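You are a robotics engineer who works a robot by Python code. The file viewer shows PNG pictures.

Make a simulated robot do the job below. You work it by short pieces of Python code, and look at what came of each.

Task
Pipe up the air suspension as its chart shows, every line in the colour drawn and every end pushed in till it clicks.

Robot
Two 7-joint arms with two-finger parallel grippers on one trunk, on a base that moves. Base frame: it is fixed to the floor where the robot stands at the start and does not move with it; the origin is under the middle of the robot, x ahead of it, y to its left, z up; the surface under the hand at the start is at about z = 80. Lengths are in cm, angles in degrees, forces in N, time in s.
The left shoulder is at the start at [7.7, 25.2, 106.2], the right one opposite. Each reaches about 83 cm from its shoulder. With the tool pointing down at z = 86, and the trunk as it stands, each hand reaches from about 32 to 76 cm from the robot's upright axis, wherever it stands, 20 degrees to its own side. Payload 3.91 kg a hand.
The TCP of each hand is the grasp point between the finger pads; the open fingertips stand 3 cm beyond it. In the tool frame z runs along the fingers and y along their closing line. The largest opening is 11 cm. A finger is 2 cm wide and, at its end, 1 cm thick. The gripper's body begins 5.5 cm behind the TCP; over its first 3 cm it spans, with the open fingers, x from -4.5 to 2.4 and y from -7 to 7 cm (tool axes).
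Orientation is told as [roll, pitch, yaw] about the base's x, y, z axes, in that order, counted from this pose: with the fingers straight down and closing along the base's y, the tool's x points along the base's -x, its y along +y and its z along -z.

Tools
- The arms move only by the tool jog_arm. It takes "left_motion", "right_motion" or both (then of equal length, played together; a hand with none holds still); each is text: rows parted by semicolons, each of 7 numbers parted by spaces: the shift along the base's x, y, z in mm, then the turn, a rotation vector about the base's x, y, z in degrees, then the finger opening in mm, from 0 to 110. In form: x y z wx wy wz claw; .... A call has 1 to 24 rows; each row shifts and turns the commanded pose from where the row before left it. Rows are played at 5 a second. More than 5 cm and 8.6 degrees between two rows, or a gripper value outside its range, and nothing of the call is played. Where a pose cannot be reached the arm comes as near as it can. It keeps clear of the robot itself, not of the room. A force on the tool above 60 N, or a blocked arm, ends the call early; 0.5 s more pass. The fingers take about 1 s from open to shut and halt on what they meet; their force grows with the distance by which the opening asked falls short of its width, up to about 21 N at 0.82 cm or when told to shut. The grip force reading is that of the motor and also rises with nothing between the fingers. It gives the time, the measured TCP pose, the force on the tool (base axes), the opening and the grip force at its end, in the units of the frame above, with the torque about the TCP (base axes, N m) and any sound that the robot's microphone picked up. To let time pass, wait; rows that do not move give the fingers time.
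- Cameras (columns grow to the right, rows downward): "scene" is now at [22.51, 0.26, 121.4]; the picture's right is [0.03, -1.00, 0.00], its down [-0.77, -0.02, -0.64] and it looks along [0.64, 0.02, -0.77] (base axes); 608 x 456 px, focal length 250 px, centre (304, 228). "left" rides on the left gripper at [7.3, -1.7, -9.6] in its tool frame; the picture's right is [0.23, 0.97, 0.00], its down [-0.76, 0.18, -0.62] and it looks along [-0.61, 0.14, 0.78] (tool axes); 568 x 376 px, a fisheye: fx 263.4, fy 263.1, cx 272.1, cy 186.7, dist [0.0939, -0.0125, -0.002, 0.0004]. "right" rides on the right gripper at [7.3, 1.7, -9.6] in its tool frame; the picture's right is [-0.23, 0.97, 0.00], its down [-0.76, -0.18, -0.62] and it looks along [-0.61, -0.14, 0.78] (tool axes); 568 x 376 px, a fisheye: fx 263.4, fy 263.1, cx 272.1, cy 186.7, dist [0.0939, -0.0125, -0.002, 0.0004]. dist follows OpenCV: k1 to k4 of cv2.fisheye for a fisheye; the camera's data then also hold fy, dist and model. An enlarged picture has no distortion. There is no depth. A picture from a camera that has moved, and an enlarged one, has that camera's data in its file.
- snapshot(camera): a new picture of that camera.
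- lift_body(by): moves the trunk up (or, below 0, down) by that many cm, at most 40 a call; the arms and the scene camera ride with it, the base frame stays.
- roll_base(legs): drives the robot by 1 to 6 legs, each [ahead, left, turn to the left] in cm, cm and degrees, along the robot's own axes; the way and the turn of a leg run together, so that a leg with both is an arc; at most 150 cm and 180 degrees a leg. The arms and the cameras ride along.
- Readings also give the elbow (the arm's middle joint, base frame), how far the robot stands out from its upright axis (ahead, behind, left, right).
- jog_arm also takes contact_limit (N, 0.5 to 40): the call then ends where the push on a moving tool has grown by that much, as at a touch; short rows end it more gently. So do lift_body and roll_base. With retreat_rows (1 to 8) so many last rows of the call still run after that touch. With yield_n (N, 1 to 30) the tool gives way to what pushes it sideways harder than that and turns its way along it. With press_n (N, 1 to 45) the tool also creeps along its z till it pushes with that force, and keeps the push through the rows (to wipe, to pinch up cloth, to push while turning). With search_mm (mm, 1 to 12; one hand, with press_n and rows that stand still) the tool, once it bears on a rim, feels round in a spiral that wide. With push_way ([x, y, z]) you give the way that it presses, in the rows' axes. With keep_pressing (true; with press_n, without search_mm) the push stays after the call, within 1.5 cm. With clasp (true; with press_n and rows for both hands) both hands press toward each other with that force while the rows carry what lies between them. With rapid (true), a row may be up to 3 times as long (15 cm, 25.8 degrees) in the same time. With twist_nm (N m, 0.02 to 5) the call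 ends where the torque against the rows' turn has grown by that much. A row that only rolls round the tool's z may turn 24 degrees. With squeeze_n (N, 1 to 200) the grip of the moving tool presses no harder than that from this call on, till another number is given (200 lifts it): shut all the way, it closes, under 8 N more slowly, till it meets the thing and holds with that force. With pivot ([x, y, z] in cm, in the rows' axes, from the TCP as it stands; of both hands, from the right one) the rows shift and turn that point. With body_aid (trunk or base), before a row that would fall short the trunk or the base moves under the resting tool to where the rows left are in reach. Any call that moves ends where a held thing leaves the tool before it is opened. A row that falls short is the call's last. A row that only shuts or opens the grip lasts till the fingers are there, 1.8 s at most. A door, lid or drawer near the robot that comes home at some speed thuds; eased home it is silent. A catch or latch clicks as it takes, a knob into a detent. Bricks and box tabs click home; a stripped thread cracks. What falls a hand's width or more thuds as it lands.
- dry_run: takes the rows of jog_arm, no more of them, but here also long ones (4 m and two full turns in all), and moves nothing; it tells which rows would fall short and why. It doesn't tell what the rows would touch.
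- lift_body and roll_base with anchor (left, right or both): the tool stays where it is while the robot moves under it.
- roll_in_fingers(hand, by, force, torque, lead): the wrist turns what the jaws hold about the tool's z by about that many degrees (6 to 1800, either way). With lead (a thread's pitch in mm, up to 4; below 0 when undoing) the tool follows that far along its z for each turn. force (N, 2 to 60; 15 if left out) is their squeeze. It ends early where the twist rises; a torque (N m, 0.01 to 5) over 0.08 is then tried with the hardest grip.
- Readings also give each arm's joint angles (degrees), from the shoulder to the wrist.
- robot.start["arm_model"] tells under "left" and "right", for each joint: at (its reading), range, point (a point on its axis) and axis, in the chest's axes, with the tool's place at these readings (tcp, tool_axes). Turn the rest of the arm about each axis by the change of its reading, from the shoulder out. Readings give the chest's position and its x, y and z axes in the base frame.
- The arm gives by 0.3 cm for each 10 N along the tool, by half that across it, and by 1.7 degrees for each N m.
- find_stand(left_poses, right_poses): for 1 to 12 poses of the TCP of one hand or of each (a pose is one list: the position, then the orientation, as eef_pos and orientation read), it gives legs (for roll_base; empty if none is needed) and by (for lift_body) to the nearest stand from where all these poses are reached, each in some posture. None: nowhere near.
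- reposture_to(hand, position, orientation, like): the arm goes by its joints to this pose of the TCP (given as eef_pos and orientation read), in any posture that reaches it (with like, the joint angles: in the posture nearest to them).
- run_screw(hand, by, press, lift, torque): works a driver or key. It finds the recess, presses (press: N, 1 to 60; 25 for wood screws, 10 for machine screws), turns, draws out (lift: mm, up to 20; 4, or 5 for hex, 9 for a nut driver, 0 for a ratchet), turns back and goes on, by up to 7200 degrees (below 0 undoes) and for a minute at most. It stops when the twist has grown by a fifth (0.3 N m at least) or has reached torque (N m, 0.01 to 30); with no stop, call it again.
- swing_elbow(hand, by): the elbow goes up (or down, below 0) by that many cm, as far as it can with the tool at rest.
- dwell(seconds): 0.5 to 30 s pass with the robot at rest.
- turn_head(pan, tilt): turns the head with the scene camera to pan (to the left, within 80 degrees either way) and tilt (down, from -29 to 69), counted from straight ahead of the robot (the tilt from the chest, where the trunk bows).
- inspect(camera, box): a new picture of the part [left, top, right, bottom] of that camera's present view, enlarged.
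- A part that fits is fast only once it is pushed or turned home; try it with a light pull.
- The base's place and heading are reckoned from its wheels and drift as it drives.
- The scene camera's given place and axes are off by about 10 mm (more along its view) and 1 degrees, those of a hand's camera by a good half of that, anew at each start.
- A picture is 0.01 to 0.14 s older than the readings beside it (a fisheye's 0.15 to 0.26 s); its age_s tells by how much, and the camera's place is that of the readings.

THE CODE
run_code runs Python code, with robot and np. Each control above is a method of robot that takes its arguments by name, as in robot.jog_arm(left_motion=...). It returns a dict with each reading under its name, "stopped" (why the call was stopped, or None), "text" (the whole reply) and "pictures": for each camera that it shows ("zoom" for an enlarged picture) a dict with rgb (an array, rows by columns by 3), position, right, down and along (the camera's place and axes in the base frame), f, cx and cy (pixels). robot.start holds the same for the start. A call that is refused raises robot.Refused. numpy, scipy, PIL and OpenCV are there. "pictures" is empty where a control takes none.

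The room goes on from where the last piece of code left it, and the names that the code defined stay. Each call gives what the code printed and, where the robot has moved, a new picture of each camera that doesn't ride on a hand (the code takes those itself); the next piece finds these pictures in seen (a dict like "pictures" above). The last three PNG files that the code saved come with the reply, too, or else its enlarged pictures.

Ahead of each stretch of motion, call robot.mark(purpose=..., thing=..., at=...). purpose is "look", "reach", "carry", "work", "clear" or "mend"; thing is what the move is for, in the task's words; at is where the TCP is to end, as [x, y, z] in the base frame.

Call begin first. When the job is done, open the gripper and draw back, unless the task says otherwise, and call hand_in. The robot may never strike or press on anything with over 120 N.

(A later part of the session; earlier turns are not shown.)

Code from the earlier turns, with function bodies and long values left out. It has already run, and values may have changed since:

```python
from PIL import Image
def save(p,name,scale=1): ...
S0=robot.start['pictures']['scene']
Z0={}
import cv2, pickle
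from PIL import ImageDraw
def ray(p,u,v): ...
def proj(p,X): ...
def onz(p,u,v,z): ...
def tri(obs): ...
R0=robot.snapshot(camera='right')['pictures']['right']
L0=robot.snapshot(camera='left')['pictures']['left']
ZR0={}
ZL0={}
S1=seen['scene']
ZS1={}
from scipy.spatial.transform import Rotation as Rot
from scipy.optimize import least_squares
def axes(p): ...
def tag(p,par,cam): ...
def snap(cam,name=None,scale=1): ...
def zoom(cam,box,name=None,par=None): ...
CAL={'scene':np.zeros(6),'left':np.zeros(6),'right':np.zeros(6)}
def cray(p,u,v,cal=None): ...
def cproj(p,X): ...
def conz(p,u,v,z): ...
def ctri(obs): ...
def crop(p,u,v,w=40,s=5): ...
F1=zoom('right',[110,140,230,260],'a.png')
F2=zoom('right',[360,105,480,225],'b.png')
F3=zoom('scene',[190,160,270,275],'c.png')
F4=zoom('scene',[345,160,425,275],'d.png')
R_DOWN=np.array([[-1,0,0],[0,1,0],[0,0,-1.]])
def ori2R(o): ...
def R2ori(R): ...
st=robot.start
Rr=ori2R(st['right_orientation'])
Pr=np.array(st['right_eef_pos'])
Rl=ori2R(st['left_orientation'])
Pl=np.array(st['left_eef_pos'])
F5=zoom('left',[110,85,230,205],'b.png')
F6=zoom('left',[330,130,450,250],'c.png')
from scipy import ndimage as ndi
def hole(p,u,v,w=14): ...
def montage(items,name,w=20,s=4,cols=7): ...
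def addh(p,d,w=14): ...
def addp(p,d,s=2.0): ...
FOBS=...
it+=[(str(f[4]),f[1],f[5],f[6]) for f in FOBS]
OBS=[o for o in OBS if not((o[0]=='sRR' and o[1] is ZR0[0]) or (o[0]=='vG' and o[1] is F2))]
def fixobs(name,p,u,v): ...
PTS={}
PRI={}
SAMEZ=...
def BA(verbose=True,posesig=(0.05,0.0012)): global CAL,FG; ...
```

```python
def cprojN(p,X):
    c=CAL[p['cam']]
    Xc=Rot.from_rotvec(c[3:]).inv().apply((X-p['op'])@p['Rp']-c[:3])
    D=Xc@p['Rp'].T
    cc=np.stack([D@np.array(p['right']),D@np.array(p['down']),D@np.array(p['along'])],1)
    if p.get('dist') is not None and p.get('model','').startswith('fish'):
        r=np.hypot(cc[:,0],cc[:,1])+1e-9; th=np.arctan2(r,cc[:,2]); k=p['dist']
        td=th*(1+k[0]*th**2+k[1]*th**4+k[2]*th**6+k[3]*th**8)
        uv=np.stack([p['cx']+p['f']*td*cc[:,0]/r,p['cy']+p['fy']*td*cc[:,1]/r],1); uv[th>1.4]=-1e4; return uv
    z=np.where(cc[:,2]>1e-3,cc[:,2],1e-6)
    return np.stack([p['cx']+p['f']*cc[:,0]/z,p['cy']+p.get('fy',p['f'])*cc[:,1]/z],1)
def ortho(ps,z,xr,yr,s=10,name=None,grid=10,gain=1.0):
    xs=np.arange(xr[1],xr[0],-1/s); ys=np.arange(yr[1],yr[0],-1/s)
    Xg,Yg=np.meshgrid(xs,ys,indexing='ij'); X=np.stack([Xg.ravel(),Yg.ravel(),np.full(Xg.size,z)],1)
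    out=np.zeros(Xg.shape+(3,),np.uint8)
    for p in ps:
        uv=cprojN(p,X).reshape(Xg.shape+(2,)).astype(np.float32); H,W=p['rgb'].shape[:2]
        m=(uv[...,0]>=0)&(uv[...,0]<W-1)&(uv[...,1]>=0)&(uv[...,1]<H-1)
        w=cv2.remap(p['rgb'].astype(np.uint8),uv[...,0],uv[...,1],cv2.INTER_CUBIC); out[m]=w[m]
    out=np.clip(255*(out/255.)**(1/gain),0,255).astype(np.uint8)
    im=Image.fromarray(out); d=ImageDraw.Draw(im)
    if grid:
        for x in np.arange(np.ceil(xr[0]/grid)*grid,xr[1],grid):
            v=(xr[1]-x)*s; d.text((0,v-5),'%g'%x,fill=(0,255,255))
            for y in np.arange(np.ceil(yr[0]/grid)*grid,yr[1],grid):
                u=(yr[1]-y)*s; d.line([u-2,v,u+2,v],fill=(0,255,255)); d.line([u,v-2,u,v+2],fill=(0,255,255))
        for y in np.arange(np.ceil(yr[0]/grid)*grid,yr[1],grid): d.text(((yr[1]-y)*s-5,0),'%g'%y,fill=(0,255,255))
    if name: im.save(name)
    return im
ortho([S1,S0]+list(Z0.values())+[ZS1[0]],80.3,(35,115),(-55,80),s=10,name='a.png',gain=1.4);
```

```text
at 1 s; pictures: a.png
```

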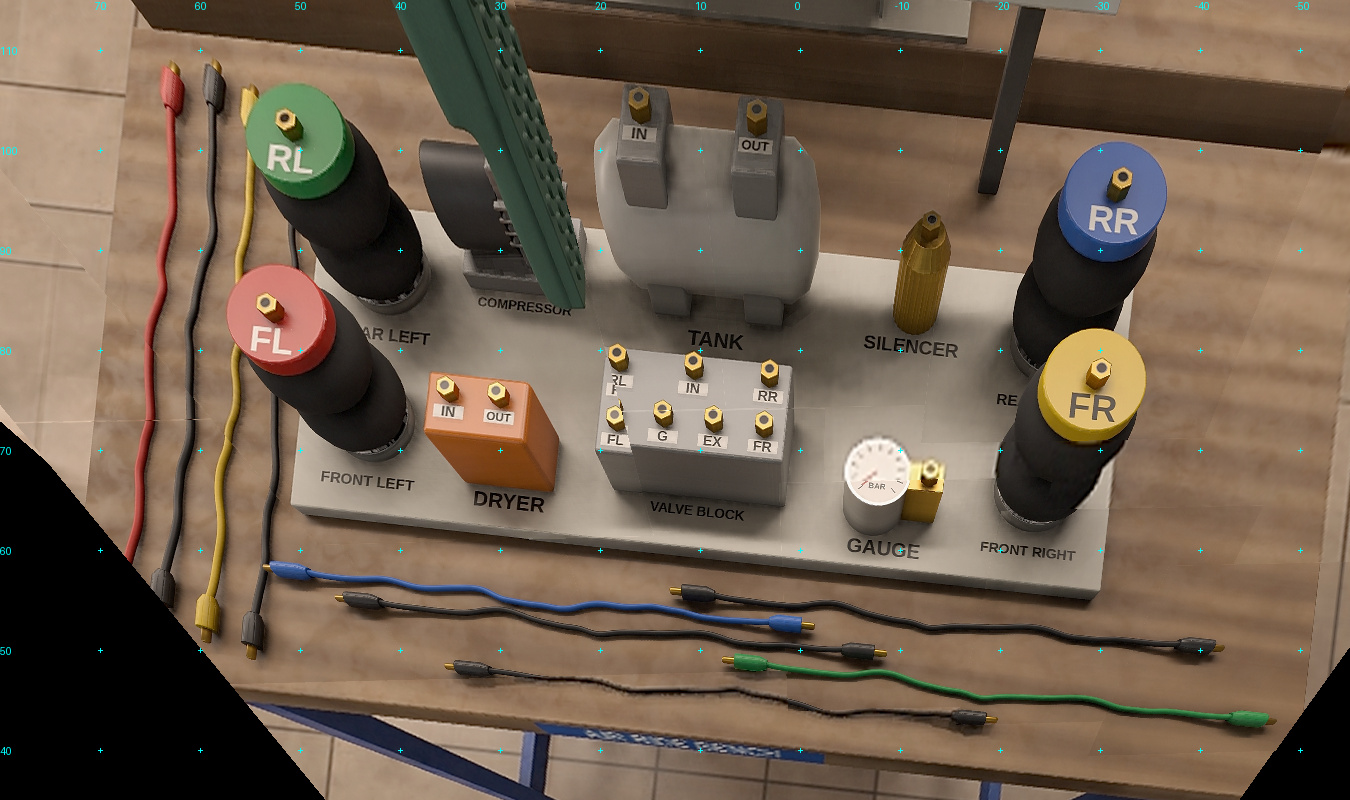

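```python
PHI=np.radians(35)
a_t=np.array([np.sin(PHI),0,np.cos(PHI)]); n_t=np.array([np.cos(PHI),0,-np.sin(PHI)]); c_t=np.array([-1,0,3.])
H_AX=0.6; D_FRONT=1.6
F_t=c_t+H_AX*n_t+D_FRONT*a_t
UP=np.array([0,0,1.])
def Rfrom(a,n):
    a=np.array(a,float);a/=np.linalg.norm(a); n=np.array(n,float); n=n-a*(n@a); n/=np.linalg.norm(n)
    return np.array([a,n,np.cross(a,n)]).T@np.array([a_t,n_t,np.cross(a_t,n_t)])
def pickpose(F,ang):
    R=Rfrom([np.cos(np.radians(ang)),np.sin(np.radians(ang)),0],UP); return np.array(F,float)-R@F_t,R
def inspose(P,psi,Ft=None):
    R=Rfrom(-UP,[-np.cos(np.radians(psi)),-np.sin(np.radians(psi)),0]); return np.array(P,float)-R@(F_t if Ft is None else Ft),R
def pl(pose): return [round(float(x),2) for x in list(pose[0])+list(R2ori(pose[1]))]
PTS['comp']=np.array([86,26,89.]); del PTS['tFL'],PTS['tFR']; OBS=[o for o in OBS if o[0] not in('tFL','tFR')]
Lp=[pickpose([48.4,34.3,80.4],84),pickpose([48.9,6.5,80.4],84),pickpose([55.1,45,80.4],84),pickpose([58.3,52.5,80.4],84),pickpose([55.8,11.7,80.4],84)]
Rp=[pickpose([43.2,-18.5,80.4],-96),pickpose([43,-46.5,80.4],-96),pickpose([49.8,-7.3,80.4],-96),pickpose([52.5,0,80.4],-96),pickpose([50.4,-41.3,80.4],-96)]
Li=[inspose(PTS['vIN'],-30),inspose(PTS['sRL'],0),inspose(PTS['vRR'],-20),inspose(PTS['vG'],-20)]
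Ri=[inspose(PTS['tOUT'],20),inspose(PTS['vRL'],30),inspose(PTS['sRR'],0),inspose(PTS['sil'],10),inspose(PTS['gau'],0)]
print(pl(Lp[0]),pl(Li[0]))
r=robot.find_stand(left_poses=[pl(p) for p in Lp+Li],right_poses=[pl(p) for p in Rp+Ri]); print(r)
r=robot.find_stand(left_poses=[pl(p) for p in [pickpose([106,57,80.4],-6),pickpose([51,57,80.4],174),inspose(PTS['comp'],-20),inspose(PTS['tIN'],-30)]]); print(r)
```

```text
[48.04, 30.84, 82.34, 0.0, 55.0, -96.0] [69.57, 10.14, 89.27, 0.0, -35.0, -30.0]
{'stopped': None, 'text': 'legs: None\nby: None', 'legs': None, 'by': None, 'pictures': {}}
{'stopped': None, 'text': 'legs: [[30.0, 15.0, 0.0], [0.0, 0.0, -15.0]]\nby: 0.0', 'legs': [[30.0, 15.0, 0.0], [0.0, 0.0, -15.0]], 'by': 0.0, 'pictures': {}}
at 1 s; pictures: scene
```

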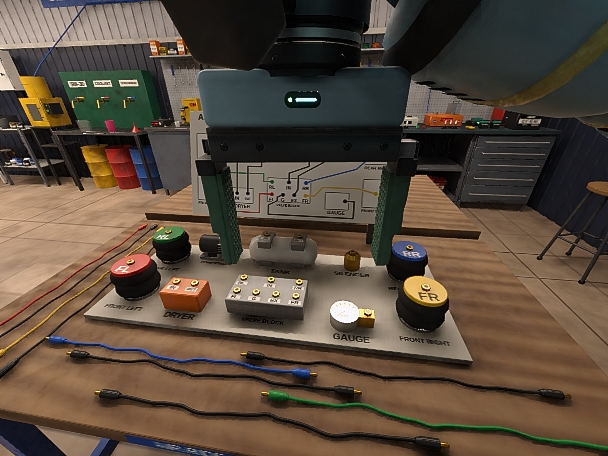

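```python
AM=robot.start['arm_model']
def rodr(w,t):
    K=np.array([[0,-w[2],w[1]],[w[2],0,-w[0]],[-w[1],w[0],0]]); return np.eye(3)+np.sin(t)*K+(1-np.cos(t))*K@K
ARM={}
for h in AM:
    m=AM[h]; ax=np.array(m['axis'],float); ax/=np.linalg.norm(ax,axis=1)[:,None]
    T=np.array(m['tool_axes'],float).T; U,_,Vt=np.linalg.svd(T)
    ARM[h]=dict(at=np.array(m['at']),rng=np.array(m['range']),pt=np.array(m['point'],float),ax=ax,tcp=np.array(m['tcp'],float),T=U@Vt)
def fk(h,q):
    m=ARM[h]; R=np.eye(3); t=np.zeros(3); P=[];A=[]
    for i in range(7):
        P.append(R@m['pt'][i]+t); A.append(R@m['ax'][i])
        Ri=rodr(m['ax'][i],np.radians(q[i]-m['at'][i])); t=t+R@(m['pt'][i]-Ri@m['pt'][i]); R=R@Ri
    return R@m['tcp']+t,R@m['T'],np.array(P),np.array(A)
def chest(rd): return np.array(rd['chest position'],float),np.array(rd['chest axes'],float).T
C0=chest(robot.start)
def chest_at(x,y,hd=0,dz=0):
    Rz=Rot.from_euler('z',hd,degrees=True).as_matrix(); return Rz@(C0[0]-np.array([0.21,-0.04,0]))+np.array([x,y,dz]),Rz@C0[1]
def ik(h,pose,C,q0,it=60,center=0.0):
    m=ARM[h]; p=C[1].T@(pose[0]-C[0]); R=C[1].T@pose[1]; q=np.array(q0,float); lo,hi=m['rng'].T; mid=(lo+hi)/2; half=(hi-lo)/2
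    for k in range(it):
        x,T,P,A=fk(h,q); e=np.r_[p-x,20*Rot.from_matrix(R@T.T).as_rotvec()]
        J=np.vstack([np.cross(A,x-P).T,20*A.T])
        free=np.ones(7)
        for _ in range(2):
            Jf=J*free; Ji=Jf.T@np.linalg.inv(Jf@Jf.T+0.5*np.eye(6)); dq=Ji@e
            if center and k<it-8:
                g=-((q-mid)/half)**5*center; dq=dq+(np.eye(7)-np.linalg.pinv(J)@J)@g
            blk=((q<=lo+1e-6)&(dq<0))|((q>=hi-1e-6)&(dq>0))
            if not blk.any(): break
            free[blk]=0
        n=np.abs(dq).max()
        if n>0.3: dq*=0.3/n
        q=np.clip(q+np.degrees(dq),lo,hi)
        if not center and np.linalg.norm(e)<0.02: break
    x,T,P,A=fk(h,q); err=np.linalg.norm(np.r_[p-x,20*Rot.from_matrix(R@T.T).as_rotvec()])
    return q,err,C[0]+C[1]@P[3]
rng_=np.random.default_rng(0)
def iks(h,pose,C,n=12):
    m=ARM[h]; lo,hi=m['rng'].T; out=[]
    for k in range(n):
        q0=lo+(hi-lo)*(0.15+0.7*rng_.random(7))
        q,e,el=ik(h,pose,C,q0,it=50,center=0.15)
        if e<0.2: out.append((round(float(np.minimum(q-lo,hi-q).min())),q.round(),el.round()))
    out.sort(key=lambda o:-o[0]); return out
print(fk('left',ARM['left']['at'])[1], C0[1]@fk('left',ARM['left']['at'])[1])
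for bx in (0,10):
  C=chest_at(bx,0); print('base',bx)
  for h,L in (('left',Lp+Li),('right',Rp+Ri)):
    for p in L:
        o=iks(h,p,C); print(h,pl(p),o[0] if o else None)
```

```text
[[-0.85  0.    0.53]
 [ 0.    1.    0.  ]
 [-0.53  0.   -0.85]] [[-1.  0. -0.]
 [ 0.  1.  0.]
 [-0.  0. -1.]]
base 0
left [48.04, 30.84, 82.34, 0.0, 55.0, -96.0] (8, array([  50.,  -15.,   -5.,  109.,  -74., -106., -125.]), array([20., 16., 77.]))
left [48.54, 3.04, 82.34, 0.0, 55.0, -96.0] (4, array([ 129.,  -17., -125.,   70.,  -84.,  111.,  164.]), array([ 39.,  13., 108.]))
left [54.74, 41.54, 82.34, 0.0, 55.0, -96.0] (12, array([ 62., -11.,  13.,  96., 111.,  92.,  52.]), array([26., 19., 79.]))
left [57.94, 49.04, 82.34, 0.0, 55.0, -96.0] (18, array([ 69.,  -5.,  20.,  85., 116.,  86.,  51.]), array([30., 24., 81.]))
left [55.44, 8.24, 82.34, 0.0, 55.0, -96.0] (3, array([ 125.,  -10., -123.,   62.,  -96.,  112.,  151.]), array([ 40.,  17., 106.]))
left [69.57, 10.14, 89.27, 0.0, -35.0, -30.0] (50, array([116.,  27., -82.,  78.,  70., -61.,  24.]), array([ 38.,  37., 103.]))
left [84.22, 40.13, 93.4, 0.0, -35.0, 0.0] None
left [68.73, 3.25, 89.27, -0.0, -35.0, -20.0] (39, array([112.,  16., -76.,  76.,  56., -71.,  41.]), array([ 40.,  31., 101.]))
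left [65.27, 12.5, 89.27, -0.0, -35.0, -20.0] (45, array([111.,  33., -77.,  93.,  59., -70.,  41.]), array([ 37.,  41., 101.]))
right [43.56, -15.04, 82.34, 0.0, 55.0, 84.0] (7, array([ 134.,    3., -127.,   96.,  102., -108.,    2.]), array([ 41., -24., 111.]))
right [43.36, -43.04, 82.34, 0.0, 55.0, 84.0] (12, array([  51.,  -11.,   12.,  115.,  -73., -102., -130.]), array([ 21., -19.,  76.]))
right [50.16, -3.84, 82.34, 0.0, 55.0, 84.0] (0, array([ 126.,  -18., -126.,   57.,  -80.,  115.,  164.]), array([ 39., -13., 107.]))
right [52.86, 3.46, 82.34, 0.0, 55.0, 84.0] None
right [50.76, -37.84, 82.34, 0.0, 55.0, 84.0] (7, array([ 61., -16.,  11.,  97., 101., 101.,  59.]), array([ 25., -16.,  79.]))
right [83.0, 2.53, 93.17, 0.0, -35.0, 20.0] None
right [70.3, 14.78, 89.27, 0.0, -35.0, 30.0] (4, array([ 121.,  -19.,  -92.,   28., -101.,   55., -158.]), array([ 38., -11., 106.]))
right [77.31, -24.48, 93.4, 0.0, -35.0, 0.0] (43, array([115.,  25., -68.,  58.,  56., -72.,  31.]), array([ 39., -37., 103.]))
right [80.54, -11.57, 89.79, 0.0, -35.0, 10.0] (22, array([111.,  -1., -42.,  30.,  35., -67.,  12.]), array([ 41., -23., 102.]))
right [61.24, -11.75, 88.02, 0.0, -35.0, 0.0] (26, array([104.,  29., -71., 102.,  44., -89.,  66.]), array([ 37., -39.,  97.]))
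base 10
left [48.04, 30.84, 82.34, 0.0, 55.0, -96.0] (6, array([ 137.,   30., -134.,  129.,   78., -109.,    2.]), array([ 47.,  40., 112.]))
left [48.54, 3.04, 82.34, 0.0, 55.0, -96.0] (4, array([ 132.,  -16., -122.,   90.,  105., -111.,    4.]), array([ 49.,  14., 110.]))
left [54.74, 41.54, 82.34, 0.0, 55.0, -96.0] (15, array([  47.,   -8.,    7.,  119.,  -64., -100., -134.]), array([29., 21., 75.]))
left [57.94, 49.04, 82.34, 0.0, 55.0, -96.0] (17, array([  52.,    2.,   13.,  110.,  -54.,  -98., -133.]), array([32., 27., 76.]))
left [55.44, 8.24, 82.34, 0.0, 55.0, -96.0] (5, array([ 132.,   -8., -125.,   88.,   97., -110.,   -7.]), array([ 50.,  18., 110.]))
left [69.57, 10.14, 89.27, 0.0, -35.0, -30.0] (39, array([120.,  37., -89., 105.,  65., -63.,  44.]), array([ 46.,  43., 105.]))
left [84.22, 40.13, 93.4, 0.0, -35.0, 0.0] (43, array([109.,  42., -58.,  63.,  61., -72.,  16.]), array([ 44.,  45., 102.]))
left [68.73, 3.25, 89.27, -0.0, -35.0, -20.0] (32, array([106.,  23., -72., 102.,  49., -83.,  54.]), array([48., 35., 98.]))
left [65.27, 12.5, 89.27, -0.0, -35.0, -20.0] (27, array([ 118.,   42.,  -88.,  117., -123.,   72., -120.]), array([ 44.,  45., 104.]))
right [43.56, -15.04, 82.34, 0.0, 55.0, 84.0] (7, array([ 132.,    3., -123.,  114.,  -73.,  108., -158.]), array([ 51., -25., 110.]))
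right [43.36, -43.04, 82.34, 0.0, 55.0, 84.0] (10, array([-27., 137.,  21., 134.,  73., -97.,   1.]), array([ 41., -47., 117.]))
right [50.16, -3.84, 82.34, 0.0, 55.0, 84.0] (2, array([ 130.,  -14., -122.,   83.,  109., -113.,    6.]), array([ 49., -15., 109.]))
right [52.86, 3.46, 82.34, 0.0, 55.0, 84.0] None
right [50.76, -37.84, 82.34, 0.0, 55.0, 84.0] (8, array([  45.,  -15.,    5.,  120.,  -78., -106., -128.]), array([ 28., -17.,  76.]))
right [83.0, 2.53, 93.17, 0.0, -35.0, 20.0] (24, array([126.,   1., -93.,  51.,  76., -60.,  35.]), array([ 51., -23., 108.]))
right [70.3, 14.78, 89.27, 0.0, -35.0, 30.0] (19, array([ 124.,   -4.,  -95.,   72., -114.,   62., -126.]), array([ 50., -20., 107.]))
right [77.31, -24.48, 93.4, 0.0, -35.0, 0.0] (44, array([ 126.,   43.,  -90.,   92., -115.,   70., -127.]), array([ 44., -46., 108.]))
right [80.54, -11.57, 89.79, 0.0, -35.0, 10.0] (48, array([121.,  25., -89.,  78.,  63., -65.,  49.]), array([ 49., -36., 106.]))
right [61.24, -11.75, 88.02, 0.0, -35.0, 0.0] (20, array([116.,  36., -88., 124.,  50., -90.,  87.]), array([ 46., -42., 103.]))
at 1 s; pictures: none, as the robot has not moved
```

```python
import time
def scan(h,pose,C,q0s):
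    best=None
    for q0 in q0s:
        q,e,el=ik(h,pose,C,q0,it=45,center=0.2)
        lo,hi=ARM[h]['rng'].T; m=np.minimum(q-lo,hi-q).min()
        if e<0.2 and (best is None or m>best[0]): best=(round(m),q.round(),el.round())
    return best
QL=[[130,10,-120,90,90,-100,0]];QR=[[130,10,-120,90,90,-100,0]]
t=time.time()
for bx,dz in ((10,8),(10,14),(15,14)):
  C=chest_at(bx,0,0,dz); print('base',bx,dz)
  for h,L in (('left',Lp+Li),('right',Rp+Ri)):
    for p in L:
        print(h,pl(p)[:3],scan(h,p,C,QL+[[115,30,-80,80,60,-70,30]]))
print(time.time()-t)
r=robot.dry_run(right_motion='0 -150 -200 0 0 84 30; 0 0 -100 -55 0 0 30'); print(r['text'])
```

```text
base 10 8
left [48.04, 30.84, 82.34] (7, array([ 123.,   29., -134.,  120.,   68., -108.,    3.]), array([ 48.,  39., 113.]))
left [48.54, 3.04, 82.34] (4, array([ 118.,  -17., -124.,   82.,   94., -111.,    4.]), array([ 49.,  13., 110.]))
left [54.74, 41.54, 82.34] (5, array([ 113.,   50., -117.,  111.,   45., -110.,  -27.]), array([ 40.,  49., 109.]))
left [57.94, 49.04, 82.34] (11, array([ 105.,   59., -105.,  102.,   35., -104.,  -43.]), array([ 36.,  52., 108.]))
left [55.44, 8.24, 82.34] (5, array([ 119.,   -8., -125.,   80.,   86., -110.,   -7.]), array([ 50.,  18., 111.]))
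left [69.57, 10.14, 89.27] (41, array([100.,  35., -77., 103.,  51., -65.,  39.]), array([ 44.,  42., 104.]))
left [84.22, 40.13, 93.4] (59, array([111.,  44., -78.,  62.,  69., -56.,  20.]), array([ 43.,  46., 110.]))
left [68.73, 3.25, 89.27] (44, array([108.,  24., -88., 100.,  46., -70.,  62.]), array([ 48.,  36., 106.]))
left [65.27, 12.5, 89.27] (29, array([ 99.,  41., -80., 115.,  44., -72.,  56.]), array([ 43.,  45., 104.]))
right [43.56, -15.04, 82.34] (11, array([ 122.,    1., -129.,  106.,   99., -104.,   21.]), array([ 51., -23., 112.]))
right [43.36, -43.04, 82.34] (0, array([ 114.,   58., -125.,  126.,   53., -115.,   -7.]), array([ 37., -52., 110.]))
right [50.16, -3.84, 82.34] (2, array([ 117.,  -15., -123.,   75.,   98., -113.,    6.]), array([ 49., -14., 109.]))
right [52.86, 3.46, 82.34] None
right [50.76, -37.84, 82.34] (5, array([ 120.,   42., -127.,  112.,   65., -110.,   -7.]), array([ 44., -46., 111.]))
right [83.0, 2.53, 93.17] (24, array([113.,   1., -82.,  50.,  59., -60.,  34.]), array([ 50., -23., 109.]))
right [70.3, 14.78, 89.27] (18, array([108.,  -5., -87.,  69.,  49., -65.,  50.]), array([ 49., -19., 106.]))
right [77.31, -24.48, 93.4] (48, array([111.,  42., -83.,  91.,  54., -67.,  54.]), array([ 44., -45., 109.]))
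right [80.54, -11.57, 89.79] (46, array([109.,  23., -83.,  75.,  52., -63.,  48.]), array([ 48., -36., 107.]))
right [61.24, -11.75, 88.02] (23, array([102.,  35., -88., 121.,  36., -87.,  86.]), array([ 45., -42., 105.]))
base 10 14
left [48.04, 30.84, 82.34] (7, array([ 112.,   29., -131.,  112.,   60., -108.,    1.]), array([ 47.,  39., 113.]))
left [48.54, 3.04, 82.34] (2, array([ 106.,  -16., -125.,   74.,   83., -113.,    1.]), array([ 47.,  13., 110.]))
left [54.74, 41.54, 82.34] (8, array([ 102.,   48., -113.,  103.,   39., -107.,  -27.]), array([ 40.,  48., 111.]))
left [57.94, 49.04, 82.34] (16, array([  96.,   54., -102.,   94.,   31.,  -99.,  -41.]), array([ 37.,  51., 110.]))
left [55.44, 8.24, 82.34] (5, array([ 108.,   -9., -124.,   71.,   76., -110.,  -10.]), array([ 49.,  18., 111.]))
left [69.57, 10.14, 89.27] (45, array([ 93.,  34., -77.,  99.,  45., -60.,  38.]), array([ 43.,  41., 107.]))
left [84.22, 40.13, 93.4] (56, array([101.,  41., -68.,  58.,  62., -54.,  18.]), array([ 43.,  45., 111.]))
left [68.73, 3.25, 89.27] (46, array([100.,  23., -88.,  96.,  39., -66.,  61.]), array([ 47.,  35., 108.]))
left [65.27, 12.5, 89.27] (34, array([ 98.,  40., -87., 110.,  38., -64.,  60.]), array([ 43.,  44., 109.]))
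right [43.56, -15.04, 82.34] (10, array([ 112.,    1., -129.,   98.,   90., -105.,   20.]), array([ 50., -23., 112.]))
right [43.36, -43.04, 82.34] (3, array([ 102.,   55., -119.,  117.,   46., -112.,   -7.]), array([ 37., -51., 111.]))
right [50.16, -3.84, 82.34] (2, array([ 106.,  -15., -123.,   65.,   88., -113.,    2.]), array([ 47., -14., 110.]))
right [52.86, 3.46, 82.34] None
right [50.76, -37.84, 82.34] (7, array([ 109.,   40., -123.,  104.,   58., -108.,   -8.]), array([ 43., -45., 112.]))
right [83.0, 2.53, 93.17] (22, array([107.,  -1., -83.,  46.,  56., -55.,  33.]), array([ 50., -21., 112.]))
right [70.3, 14.78, 89.27] (17, array([101.,  -6., -87.,  64.,  43., -60.,  48.]), array([ 48., -19., 108.]))
right [77.31, -24.48, 93.4] (53, array([105.,  41., -84.,  88.,  49., -62.,  55.]), array([ 43., -45., 113.]))
right [80.54, -11.57, 89.79] (45, array([103.,  22., -84.,  71.,  48., -57.,  48.]), array([ 48., -35., 110.]))
right [61.24, -11.75, 88.02] (28, array([ 91.,  34., -85., 116.,  27., -84.,  82.]), array([ 43., -42., 105.]))
base 15 14
left [48.04, 30.84, 82.34] (6, array([ 111.,   28., -135.,  120.,   62., -109.,   11.]), array([ 52.,  39., 112.]))
left [48.54, 3.04, 82.34] (3, array([ 106.,  -17., -126.,   82.,   88., -112.,   11.]), array([ 52.,  13., 110.]))
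left [54.74, 41.54, 82.34] (5, array([ 101.,   51., -116.,  112.,   38., -110.,  -20.]), array([ 43.,  50., 111.]))
left [57.94, 49.04, 82.34] (12, array([  94.,   60., -103.,  104.,   29., -103.,  -36.]), array([ 39.,  53., 110.]))
left [55.44, 8.24, 82.34] (6, array([ 110.,   -9., -127.,   81.,   82., -109.,    1.]), array([ 54.,  18., 111.]))
left [69.57, 10.14, 89.27] (34, array([ 91.,  38., -79., 110.,  40., -64.,  45.]), array([ 47.,  43., 106.]))
left [84.22, 40.13, 93.4] (64, array([104.,  52., -80.,  76.,  63., -51.,  31.]), array([ 44.,  50., 114.]))
left [68.73, 3.25, 89.27] (38, array([ 99.,  26., -90., 106.,  35., -71.,  68.]), array([ 51.,  37., 108.]))
left [65.27, 12.5, 89.27] (24, array([ 96.,  43., -89., 120.,  33., -69.,  66.]), array([ 46.,  46., 109.]))
right [43.56, -15.04, 82.34] (11, array([ 110.,   -0., -130.,  105.,   92., -104.,   29.]), array([ 55., -23., 111.]))
right [43.36, -43.04, 82.34] (1, array([  97.,   59., -120.,  124.,   43., -114.,   -2.]), array([ 39., -52., 111.]))
right [50.16, -3.84, 82.34] (3, array([ 106.,  -15., -124.,   76.,   93., -112.,   13.]), array([ 52., -14., 110.]))
right [52.86, 3.46, 82.34] None
right [50.76, -37.84, 82.34] (5, array([ 108.,   43., -126.,  113.,   57., -110.,   -0.]), array([ 47., -46., 112.]))
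right [83.0, 2.53, 93.17] (30, array([106.,   7., -85.,  66.,  49., -61.,  47.]), array([ 55., -26., 111.]))
right [70.3, 14.78, 89.27] (20, array([100.,  -3., -89.,  77.,  39., -66.,  58.]), array([ 53., -20., 108.]))
right [77.31, -24.48, 93.4] (43, array([104.,  47., -85., 101.,  45., -66.,  62.]), array([ 46., -48., 113.]))
right [80.54, -11.57, 89.79] (51, array([102.,  28., -86.,  86.,  43., -62.,  58.]), array([ 52., -38., 110.]))
right [61.24, -11.75, 88.02] (19, array([ 89.,  36., -88., 125.,  23., -89.,  88.]), array([ 47., -42., 105.]))
5.531407356262207
every row is in reach
at 1 s; pictures: scene
```

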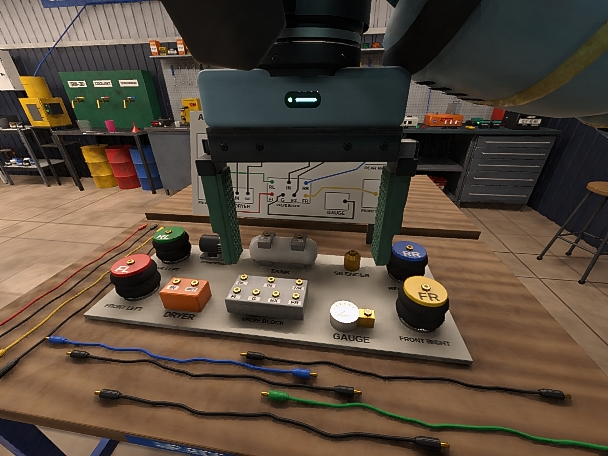

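```python
from scipy.interpolate import CubicSpline, PchipInterpolator
from scipy.spatial.transform import Slerp
ST=dict(robot.start)
def upd(r):
    for k,v in r.items():
        if k not in('pictures',): ST[k]=v
    return r
def cur(h): return np.array(ST[h+'_eef_pos'],float),ori2R(ST[h+'_orientation'])
GRIPCMD={'left':110,'right':110}
class G:
    def __init__(s,phi,h=0.6,d=1.65):
        p=np.radians(phi); s.phi=phi; s.a=np.array([np.sin(p),0,np.cos(p)]); s.n=np.array([np.cos(p),0,-np.sin(p)]); s.F=c_t+h*s.n+d*s.a
    def R(s,a,n):
        a=np.array(a,float);a/=np.linalg.norm(a); n=np.array(n,float); n=n-a*(n@a); n/=np.linalg.norm(n)
        return np.array([a,n,np.cross(a,n)]).T@np.array([s.a,s.n,np.cross(s.a,s.n)])
    def pick(s,F,ang,dz=0):
        R=s.R([np.cos(np.radians(ang)),np.sin(np.radians(ang)),0],UP); return np.array(F,float)-R@s.F+dz*UP,R
    def ins(s,P,psi,dz=0):
        R=s.R(-UP,[-np.cos(np.radians(psi)),-np.sin(np.radians(psi)),0]); return np.array(P,float)-R@s.F+dz*UP,R
def dense(start,wps,N=400):
    P=np.array([start[0]]+[w[0] for w in wps]); Rs=Rot.from_matrix([start[1]]+[w[1] for w in wps])
    dl=np.linalg.norm(np.diff(P,axis=0),axis=1); da=np.degrees((Rs[1:]*Rs[:-1].inv()).magnitude())
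    t=np.r_[0,np.cumsum(np.maximum(np.maximum(dl/4.5,da/8.0),1e-3))]
    s=np.linspace(0,t[-1],N); return PchipInterpolator(t,P)(s),Slerp(t,Rs)(s),s/t[-1],t/t[-1]
def plan(start,wps,vmax=4.0,wmax=7.8,n=None):
    P,Rs,s,tk=dense(start,wps)
    c=np.r_[0,np.cumsum(np.maximum(np.linalg.norm(np.diff(P,axis=0),axis=1)/vmax,np.degrees((Rs[1:]*Rs[:-1].inv()).magnitude())/wmax)+1e-9)]
    nmin=max(1,int(np.ceil(c[-1]+(1.2 if c[-1]>0.6 else 0))))
    n=max(n or 0,nmin)
    w=np.minimum(np.minimum(np.arange(1,n+1)*0.45+0.1,np.arange(n,0,-1)*0.35+0.1),1.0) if n>1 else np.ones(1)
    while c[-1]*w.max()/w.sum()>1.06:
        n+=1; w=np.minimum(np.minimum(np.arange(1,n+1)*0.45+0.1,np.arange(n,0,-1)*0.35+0.1),1.0)
    u=np.cumsum(w)/w.sum()*c[-1]; si=np.interp(u,c,s)
    return np.stack([np.interp(si,s,P[:,k]) for k in range(3)],1),Slerp(s,Rs)(np.clip(si,0,1))
def rows_of(start,P,Rs,g):
    out=[];p=start[0];R=Rot.from_matrix(start[1])
    for i in range(len(P)):
        out.append(list((P[i]-p)*10)+list(np.degrees((Rs[i]*R.inv()).as_rotvec()))+[g[i]]); p=P[i];R=Rs[i]
    return out
def txt(rows): return '; '.join(' '.join('%.2f'%x for x in r) for r in rows)
def build(left=None,right=None,gl=None,gr=None,vmax=4.0,wmax=7.8,n=None):
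    W={h:w for h,w in(('left',left),('right',right)) if w is not None}; gs={'left':gl,'right':gr}
    n=max([n or 0]+[len(plan(cur(h),w,vmax,wmax)[0]) for h,w in W.items()]); out={}
    for h,w in W.items():
        P,Rs=plan(cur(h),w,vmax,wmax,n); g0=GRIPCMD[h]; g1=g0 if gs[h] is None else gs[h]
        g=g1(len(P)) if callable(g1) else np.interp(np.arange(1,len(P)+1),[0,max(1,0.7*len(P))],[g0,g1])
        out[h]=rows_of(cur(h),P,Rs,g)
    return out
def brief(r,hs):
    s='t=%s stopped=%s'%(r.get('time'),r.get('stopped'))
    for h in hs: s+='\n %s pos %s ori %s F %s T %s w %s gf %s q %s el %s'%(h,r[h+'_eef_pos'],r[h+'_orientation'],r[h+'_wrist_force'],r[h+'_wrist_torque'],r[h+'_gripper_width'],r[h+'_grasp_force'],r[h+'_joint angles'],r[h+'_elbow'])
    known=('time','left_','right_','trunk travel','robot x','stands out','chest ','head pan')
    ex=[l for l in r['text'].split('\n') if not l.startswith(known) or 'mean' in l]
    print(s+('\n  >> '+' | '.join(ex) if ex else ''))
def play(rows,**kw):
    n=len(next(iter(rows.values()))); k=int(np.ceil(n/24)); m=int(np.ceil(n/k))
    for i in range(0,n,m):
        r=upd(robot.jog_arm(**{h+'_motion':txt(v[i:i+m]) for h,v in rows.items()},**kw))
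        for h,v in rows.items(): GRIPCMD[h]=v[i:i+m][-1][6]
        if r['stopped']: break
    brief(r,rows.keys()); return r
def dry(rows):
    n=len(next(iter(rows.values()))); k=int(np.ceil(n/24)); out={}
    for h,v in rows.items():
        o=[]
        for i in range(0,n,k):
            ch=np.array(v[i:i+k]); R=Rot.identity()
            for c in ch: R=Rot.from_rotvec(np.radians(c[3:6]))*R
            o.append(list(ch[:,:3].sum(0))+list(np.degrees(R.as_rotvec()))+[ch[-1,6]])
        out[h+'_motion']=txt(o)
    t=robot.dry_run(**out)['text']; print('dry',n,'rows:',t); return 'every row is in reach' in t
robot.mark(purpose='reach',thing='black line',at=[47.2,44.7,110.8])
r=upd(robot.roll_base(legs=[[10,0,0]])); print(r['text'])
g48=G(42)
hov=g48.pick([48.4,34.3,80.4],84,dz=7)
rows=build(left=[hov],right=[(np.array([52,-40,106.]),R_DOWN)],gl=30,gr=30)
print(pl(hov)); dry(rows); dry(build(left=[hov,g48.pick([48.4,34.3,80.4],84),g48.pick([48.4,30,80.4],84,dz=8),g48.ins(PTS['vIN'],-45,8),g48.ins(PTS['vIN'],-45,0)]))
```

```text
time: 2.8
left_eef_pos: [47.28, 44.7, 110.7]
left_orientation: [0.0, -0.1, -0.1]
left_wrist_force: [0.2, 0.4, 0.1]
left_wrist_torque: [-0.01, 0.01, 0.0]
left_gripper_width: 11.0
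left_grasp_force: 0.1
left_joint angles: [35.6, 113.3, 21.8, 108.1, 121.0, -104.6, 26.0]
left_elbow: [19.77, 55.19, 120.55]
right_eef_pos: [53.24, 0.22, 114.66]
right_orientation: [-0.1, 0.1, 0.0]
right_wrist_force: [-0.3, -0.6, 0.1]
right_wrist_torque: [0.01, 0.03, 0.0]
right_gripper_width: 11.01
right_grasp_force: 0.1
right_joint angles: [144.0, 7.7, -68.3, 84.4, 111.1, -115.2, 85.6]
right_elbow: [48.42, -27.05, 119.76]
trunk travel left (down, up): [-32.5, 18.9]
robot x, y, heading: [10.33, -0.08, 0.1]
stands out: [48.3, 31.1, 63.0, 34.0]
chest position: [16.28, -0.03, 107.2]
chest axes: [[0.8453, 0.0003, -0.5343], [-0.0004, 1.0, 0.0], [0.5343, 0.0002, 0.8453]]
head pan, tilt: [1.7, 27.9]
[48.06, 31.11, 89.55, 0.0, 48.0, -96.0]
dry 15 rows: every row is in reach
dry 34 rows: every row is in reach
at 3 s; pictures: scene
```

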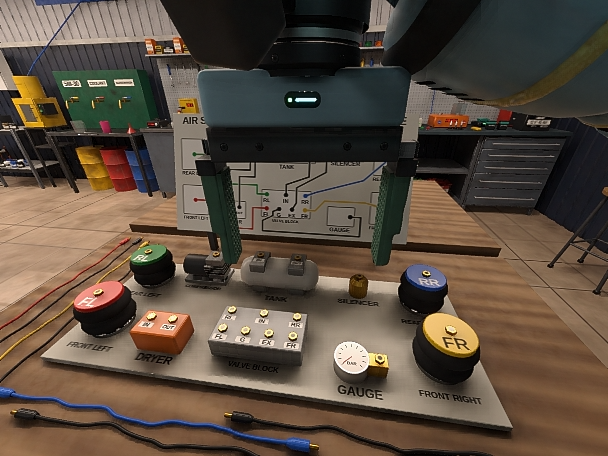

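```python
STAND=1
for o in OBS: o[1].setdefault('stand',0)
for f in FOBS: f[1].setdefault('stand',0)
_tag=tag
def tag(p,par,cam):
    _tag(p,par,cam); p['stand']=STAND; return p
def rect(p,X,half=1.6,s=30):
    n=int(2*half*s)+1; g=np.linspace(half,-half,n); Xg,Yg=np.meshgrid(g,g,indexing='ij')
    W=np.stack([X[0]+Xg.ravel(),X[1]+Yg.ravel(),np.full(n*n,X[2])],1)
    uv=cprojN(p,W).reshape(n,n,2).astype(np.float32)
    return cv2.remap(p['rgb'].astype(np.uint8),uv[...,0],uv[...,1],cv2.INTER_CUBIC,borderMode=cv2.BORDER_REPLICATE),g
def findport(p,X,search=0.9):
    s=30; half=search+0.8; im,g=rect(p,X,half,s); a=im.astype(np.float32)
    gold=(a[...,0]*.5+a[...,1]*.5-a[...,2])
    k=np.arange(-19,20)/s; rr=np.hypot(*np.meshgrid(k,k))
    T=np.clip((rr-0.36)/0.08,-0.5,0.5).astype(np.float32); M=(rr<0.6).astype(np.float32)
    T=(T-(T*M).sum()/M.sum())*M
    num=cv2.filter2D(gold,-1,T); m1=cv2.filter2D(gold,-1,M)/M.sum(); m2=cv2.filter2D(gold*gold,-1,M)/M.sum()
    ncc=num/(np.sqrt(np.maximum(m2-m1*m1,4)*M.sum())*np.sqrt((T*T).sum()))
    Xg,Yg=np.meshgrid(g,g,indexing='ij'); ncc[np.hypot(Xg,Yg)>search]=-1
    i,j=np.unravel_index(ncc.argmax(),ncc.shape)
    def sub(a,b,c): 
        d=a-2*b+c; return 0 if d>=0 else float(np.clip(0.5*(a-c)/d,-.5,.5))
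    di=sub(*ncc[i-1:i+2,j]); dj=sub(*ncc[i,j-1:j+2]); st=g[1]-g[0]
    Y=np.array([X[0]+g[i]+di*st,X[1]+g[j]+dj*st,X[2]]); uv=cprojN(p,Y[None])[0]
    return uv,float(ncc[i,j]),Y
def zoomat(cam,X,par,w=48,name=None):
    u,v=cprojN(par,np.array(X,float)[None])[0]; W,H=(608,456) if cam=='scene' else (568,376)
    if not(0<u<W and 0<v<H): return None
    wy=w*0.75 if cam=='scene' else w
    u=np.clip(u,w,W-w); v=np.clip(v,wy,H-wy)
    return zoom(cam,[u-w,v-wy,u+w,v+wy],name,par)
PORTS=['sFL','sRL','sFR','sRR','comp','dIN','dOUT','tIN','tOUT','sil','gau','vFL','vG','vEX','vFR','vRL','vIN','vRR']
STANDS={0:np.zeros(3),1:np.zeros(3)}  # x,y,theta: world->stand frame correction about (70,10)
def tostand(X,k=None,S=None):
    s=STANDS[STAND if k is None else k] if S is None else S; c,sn=np.cos(s[2]),np.sin(s[2]); d=np.array(X,float)-[70,10,0]
    return np.array([70+c*d[0]-sn*d[1]+s[0],10+sn*d[0]+c*d[1]+s[1],d[2]])
def W_(n): return tostand(PTS[n])
def observe(cam,names=PORTS,thr=0.8,search=0.9,add=True):
    par=snap(cam); out=[]
    for n in names:
        X=W_(n); p=zoomat(cam,X,par)
        if p is None: continue
        uv,sc,Y=findport(p,X,search)
        if sc>thr:
            if add: OBS.append((n,p,uv[0],uv[1],0.8))
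            out.append((n+' %.2f'%sc,p,uv[0],uv[1])); print(cam,n,round(sc,2),(Y-X)[:2],end='; ')
    print(); return out
for h in ('left','right'):
    p=snap(h); P_,R_=cur(h); print(h,R_.T@(p['op']-P_)); x,T,_,_=fk(h,ST[h+'_joint angles']); C=chest(ST); print(C[0]+C[1]@x-P_)
it=observe('scene',search=1.5)+observe('left',search=1.5)+observe('right',search=1.5)
montage(it,'a.png',w=30,s=2,cols=10)
```

```text
left [ 7.16 -1.75 -9.56]
[ 0.11  0.02 -0.01]
right [ 7.32  1.56 -9.47]
[ 0.19 -0.1  -0.18]
scene sFL 0.91 [ 0.07 -0.23]; scene sRL 0.91 [ 0.01 -0.26]; scene sFR 0.88 [-0.05 -0.11]; scene sRR 0.9 [-0.1  -0.12]; scene dIN 0.88 [ 0.04 -0.2 ]; scene dOUT 0.89 [ 0.03 -0.19]; scene tIN 0.89 [-0.09 -0.21]; scene tOUT 0.9 [-0.12 -0.18]; scene sil 0.9 [-0.11 -0.15]; scene gau 0.88 [-0.06 -0.12]; scene vFL 0.9 [ 0.   -0.17]; scene vG 0.9 [ 0.   -0.15]; scene vEX 0.89 [-0.01 -0.15]; scene vFR 0.89 [-0.02 -0.14]; scene vRL 0.9 [-0.01 -0.18]; scene vIN 0.9 [-0.01 -0.16]; scene vRR 0.89 [-0.02 -0.14]; 
left sFL 0.92 [ 0.15 -0.09]; left dIN 0.88 [ 0.13 -0.13]; left sil 0.9 [-0.13  0.21]; left vG 0.91 [ 0.1  -0.02]; left vEX 0.91 [0.07 0.03]; left vFR 0.92 [0.06 0.07]; left vIN 0.9 [ 0.05 -0.01]; left vRR 0.91 [0.03 0.05]; 
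right sFL 0.93 [ 0.2  -0.48]; right sRL 0.93 [ 0.   -0.52]; right sFR 0.91 [0.12 0.09]; right sRR 0.92 [-0.09  0.12]; right dIN 0.92 [ 0.19 -0.38]; right dOUT 0.92 [ 0.17 -0.36]; right tIN 0.91 [-0.19 -0.3 ]; right tOUT 0.91 [-0.2 -0.2]; right sil 0.91 [-0.12 -0.05]; right gau 0.9 [ 0.1  -0.04]; right vG 0.91 [ 0.15 -0.24]; right vEX 0.9 [ 0.14 -0.2 ]; right vFR 0.9 [ 0.14 -0.17]; right vIN 0.92 [ 0.1  -0.22]; right vRR 0.91 [ 0.09 -0.17];
at 3 s; pictures: a.png
```

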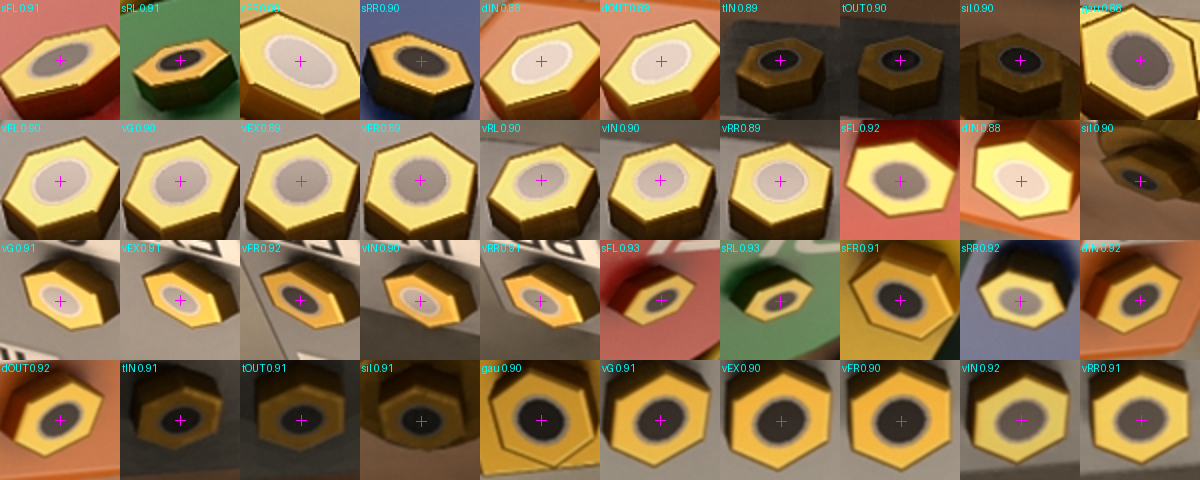

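```python
robot.mark(purpose='reach',thing='black line',at=[round(float(x),1) for x in hov[0]])
rows=build(left=[hov],right=[(np.array([52,-40,106.]),R_DOWN)],gl=30,gr=30)
r=play(rows)
CH=zoom('scene',[165,100,435,260]); save(CH,'a.png',2)
snap('left','b.png',1.5);snap('right','c.png',1.5);
```

```text
t=6.2 stopped=None
 left pos [48.04, 31.19, 89.84] ori [0.1, 48.3, -95.7] F [-0.4, 0.1, 0.6] T [-0.03, -0.04, -0.04] w 2.96 gf 0.0 q [-24.5, 145.6, 45.6, 135.3, 88.7, -102.6, -5.8] el [43.0, 42.04, 119.99]
 right pos [51.95, -40.13, 106.04] ori [0.3, -0.2, 0.1] F [-0.4, 1.3, 0.0] T [-0.01, 0.02, 0.02] w 2.97 gf 0.1 q [141.8, 72.7, -78.7, 109.7, 106.9, -115.5, 41.5] el [29.65, -56.01, 110.83]
  >> left joints allow a turn about the tool's z of: [160.0, -170.0] | right joints allow a turn about the tool's z of: [130.0, -210.0]
at 6 s; pictures: scene, a.png, b.png, c.png
```

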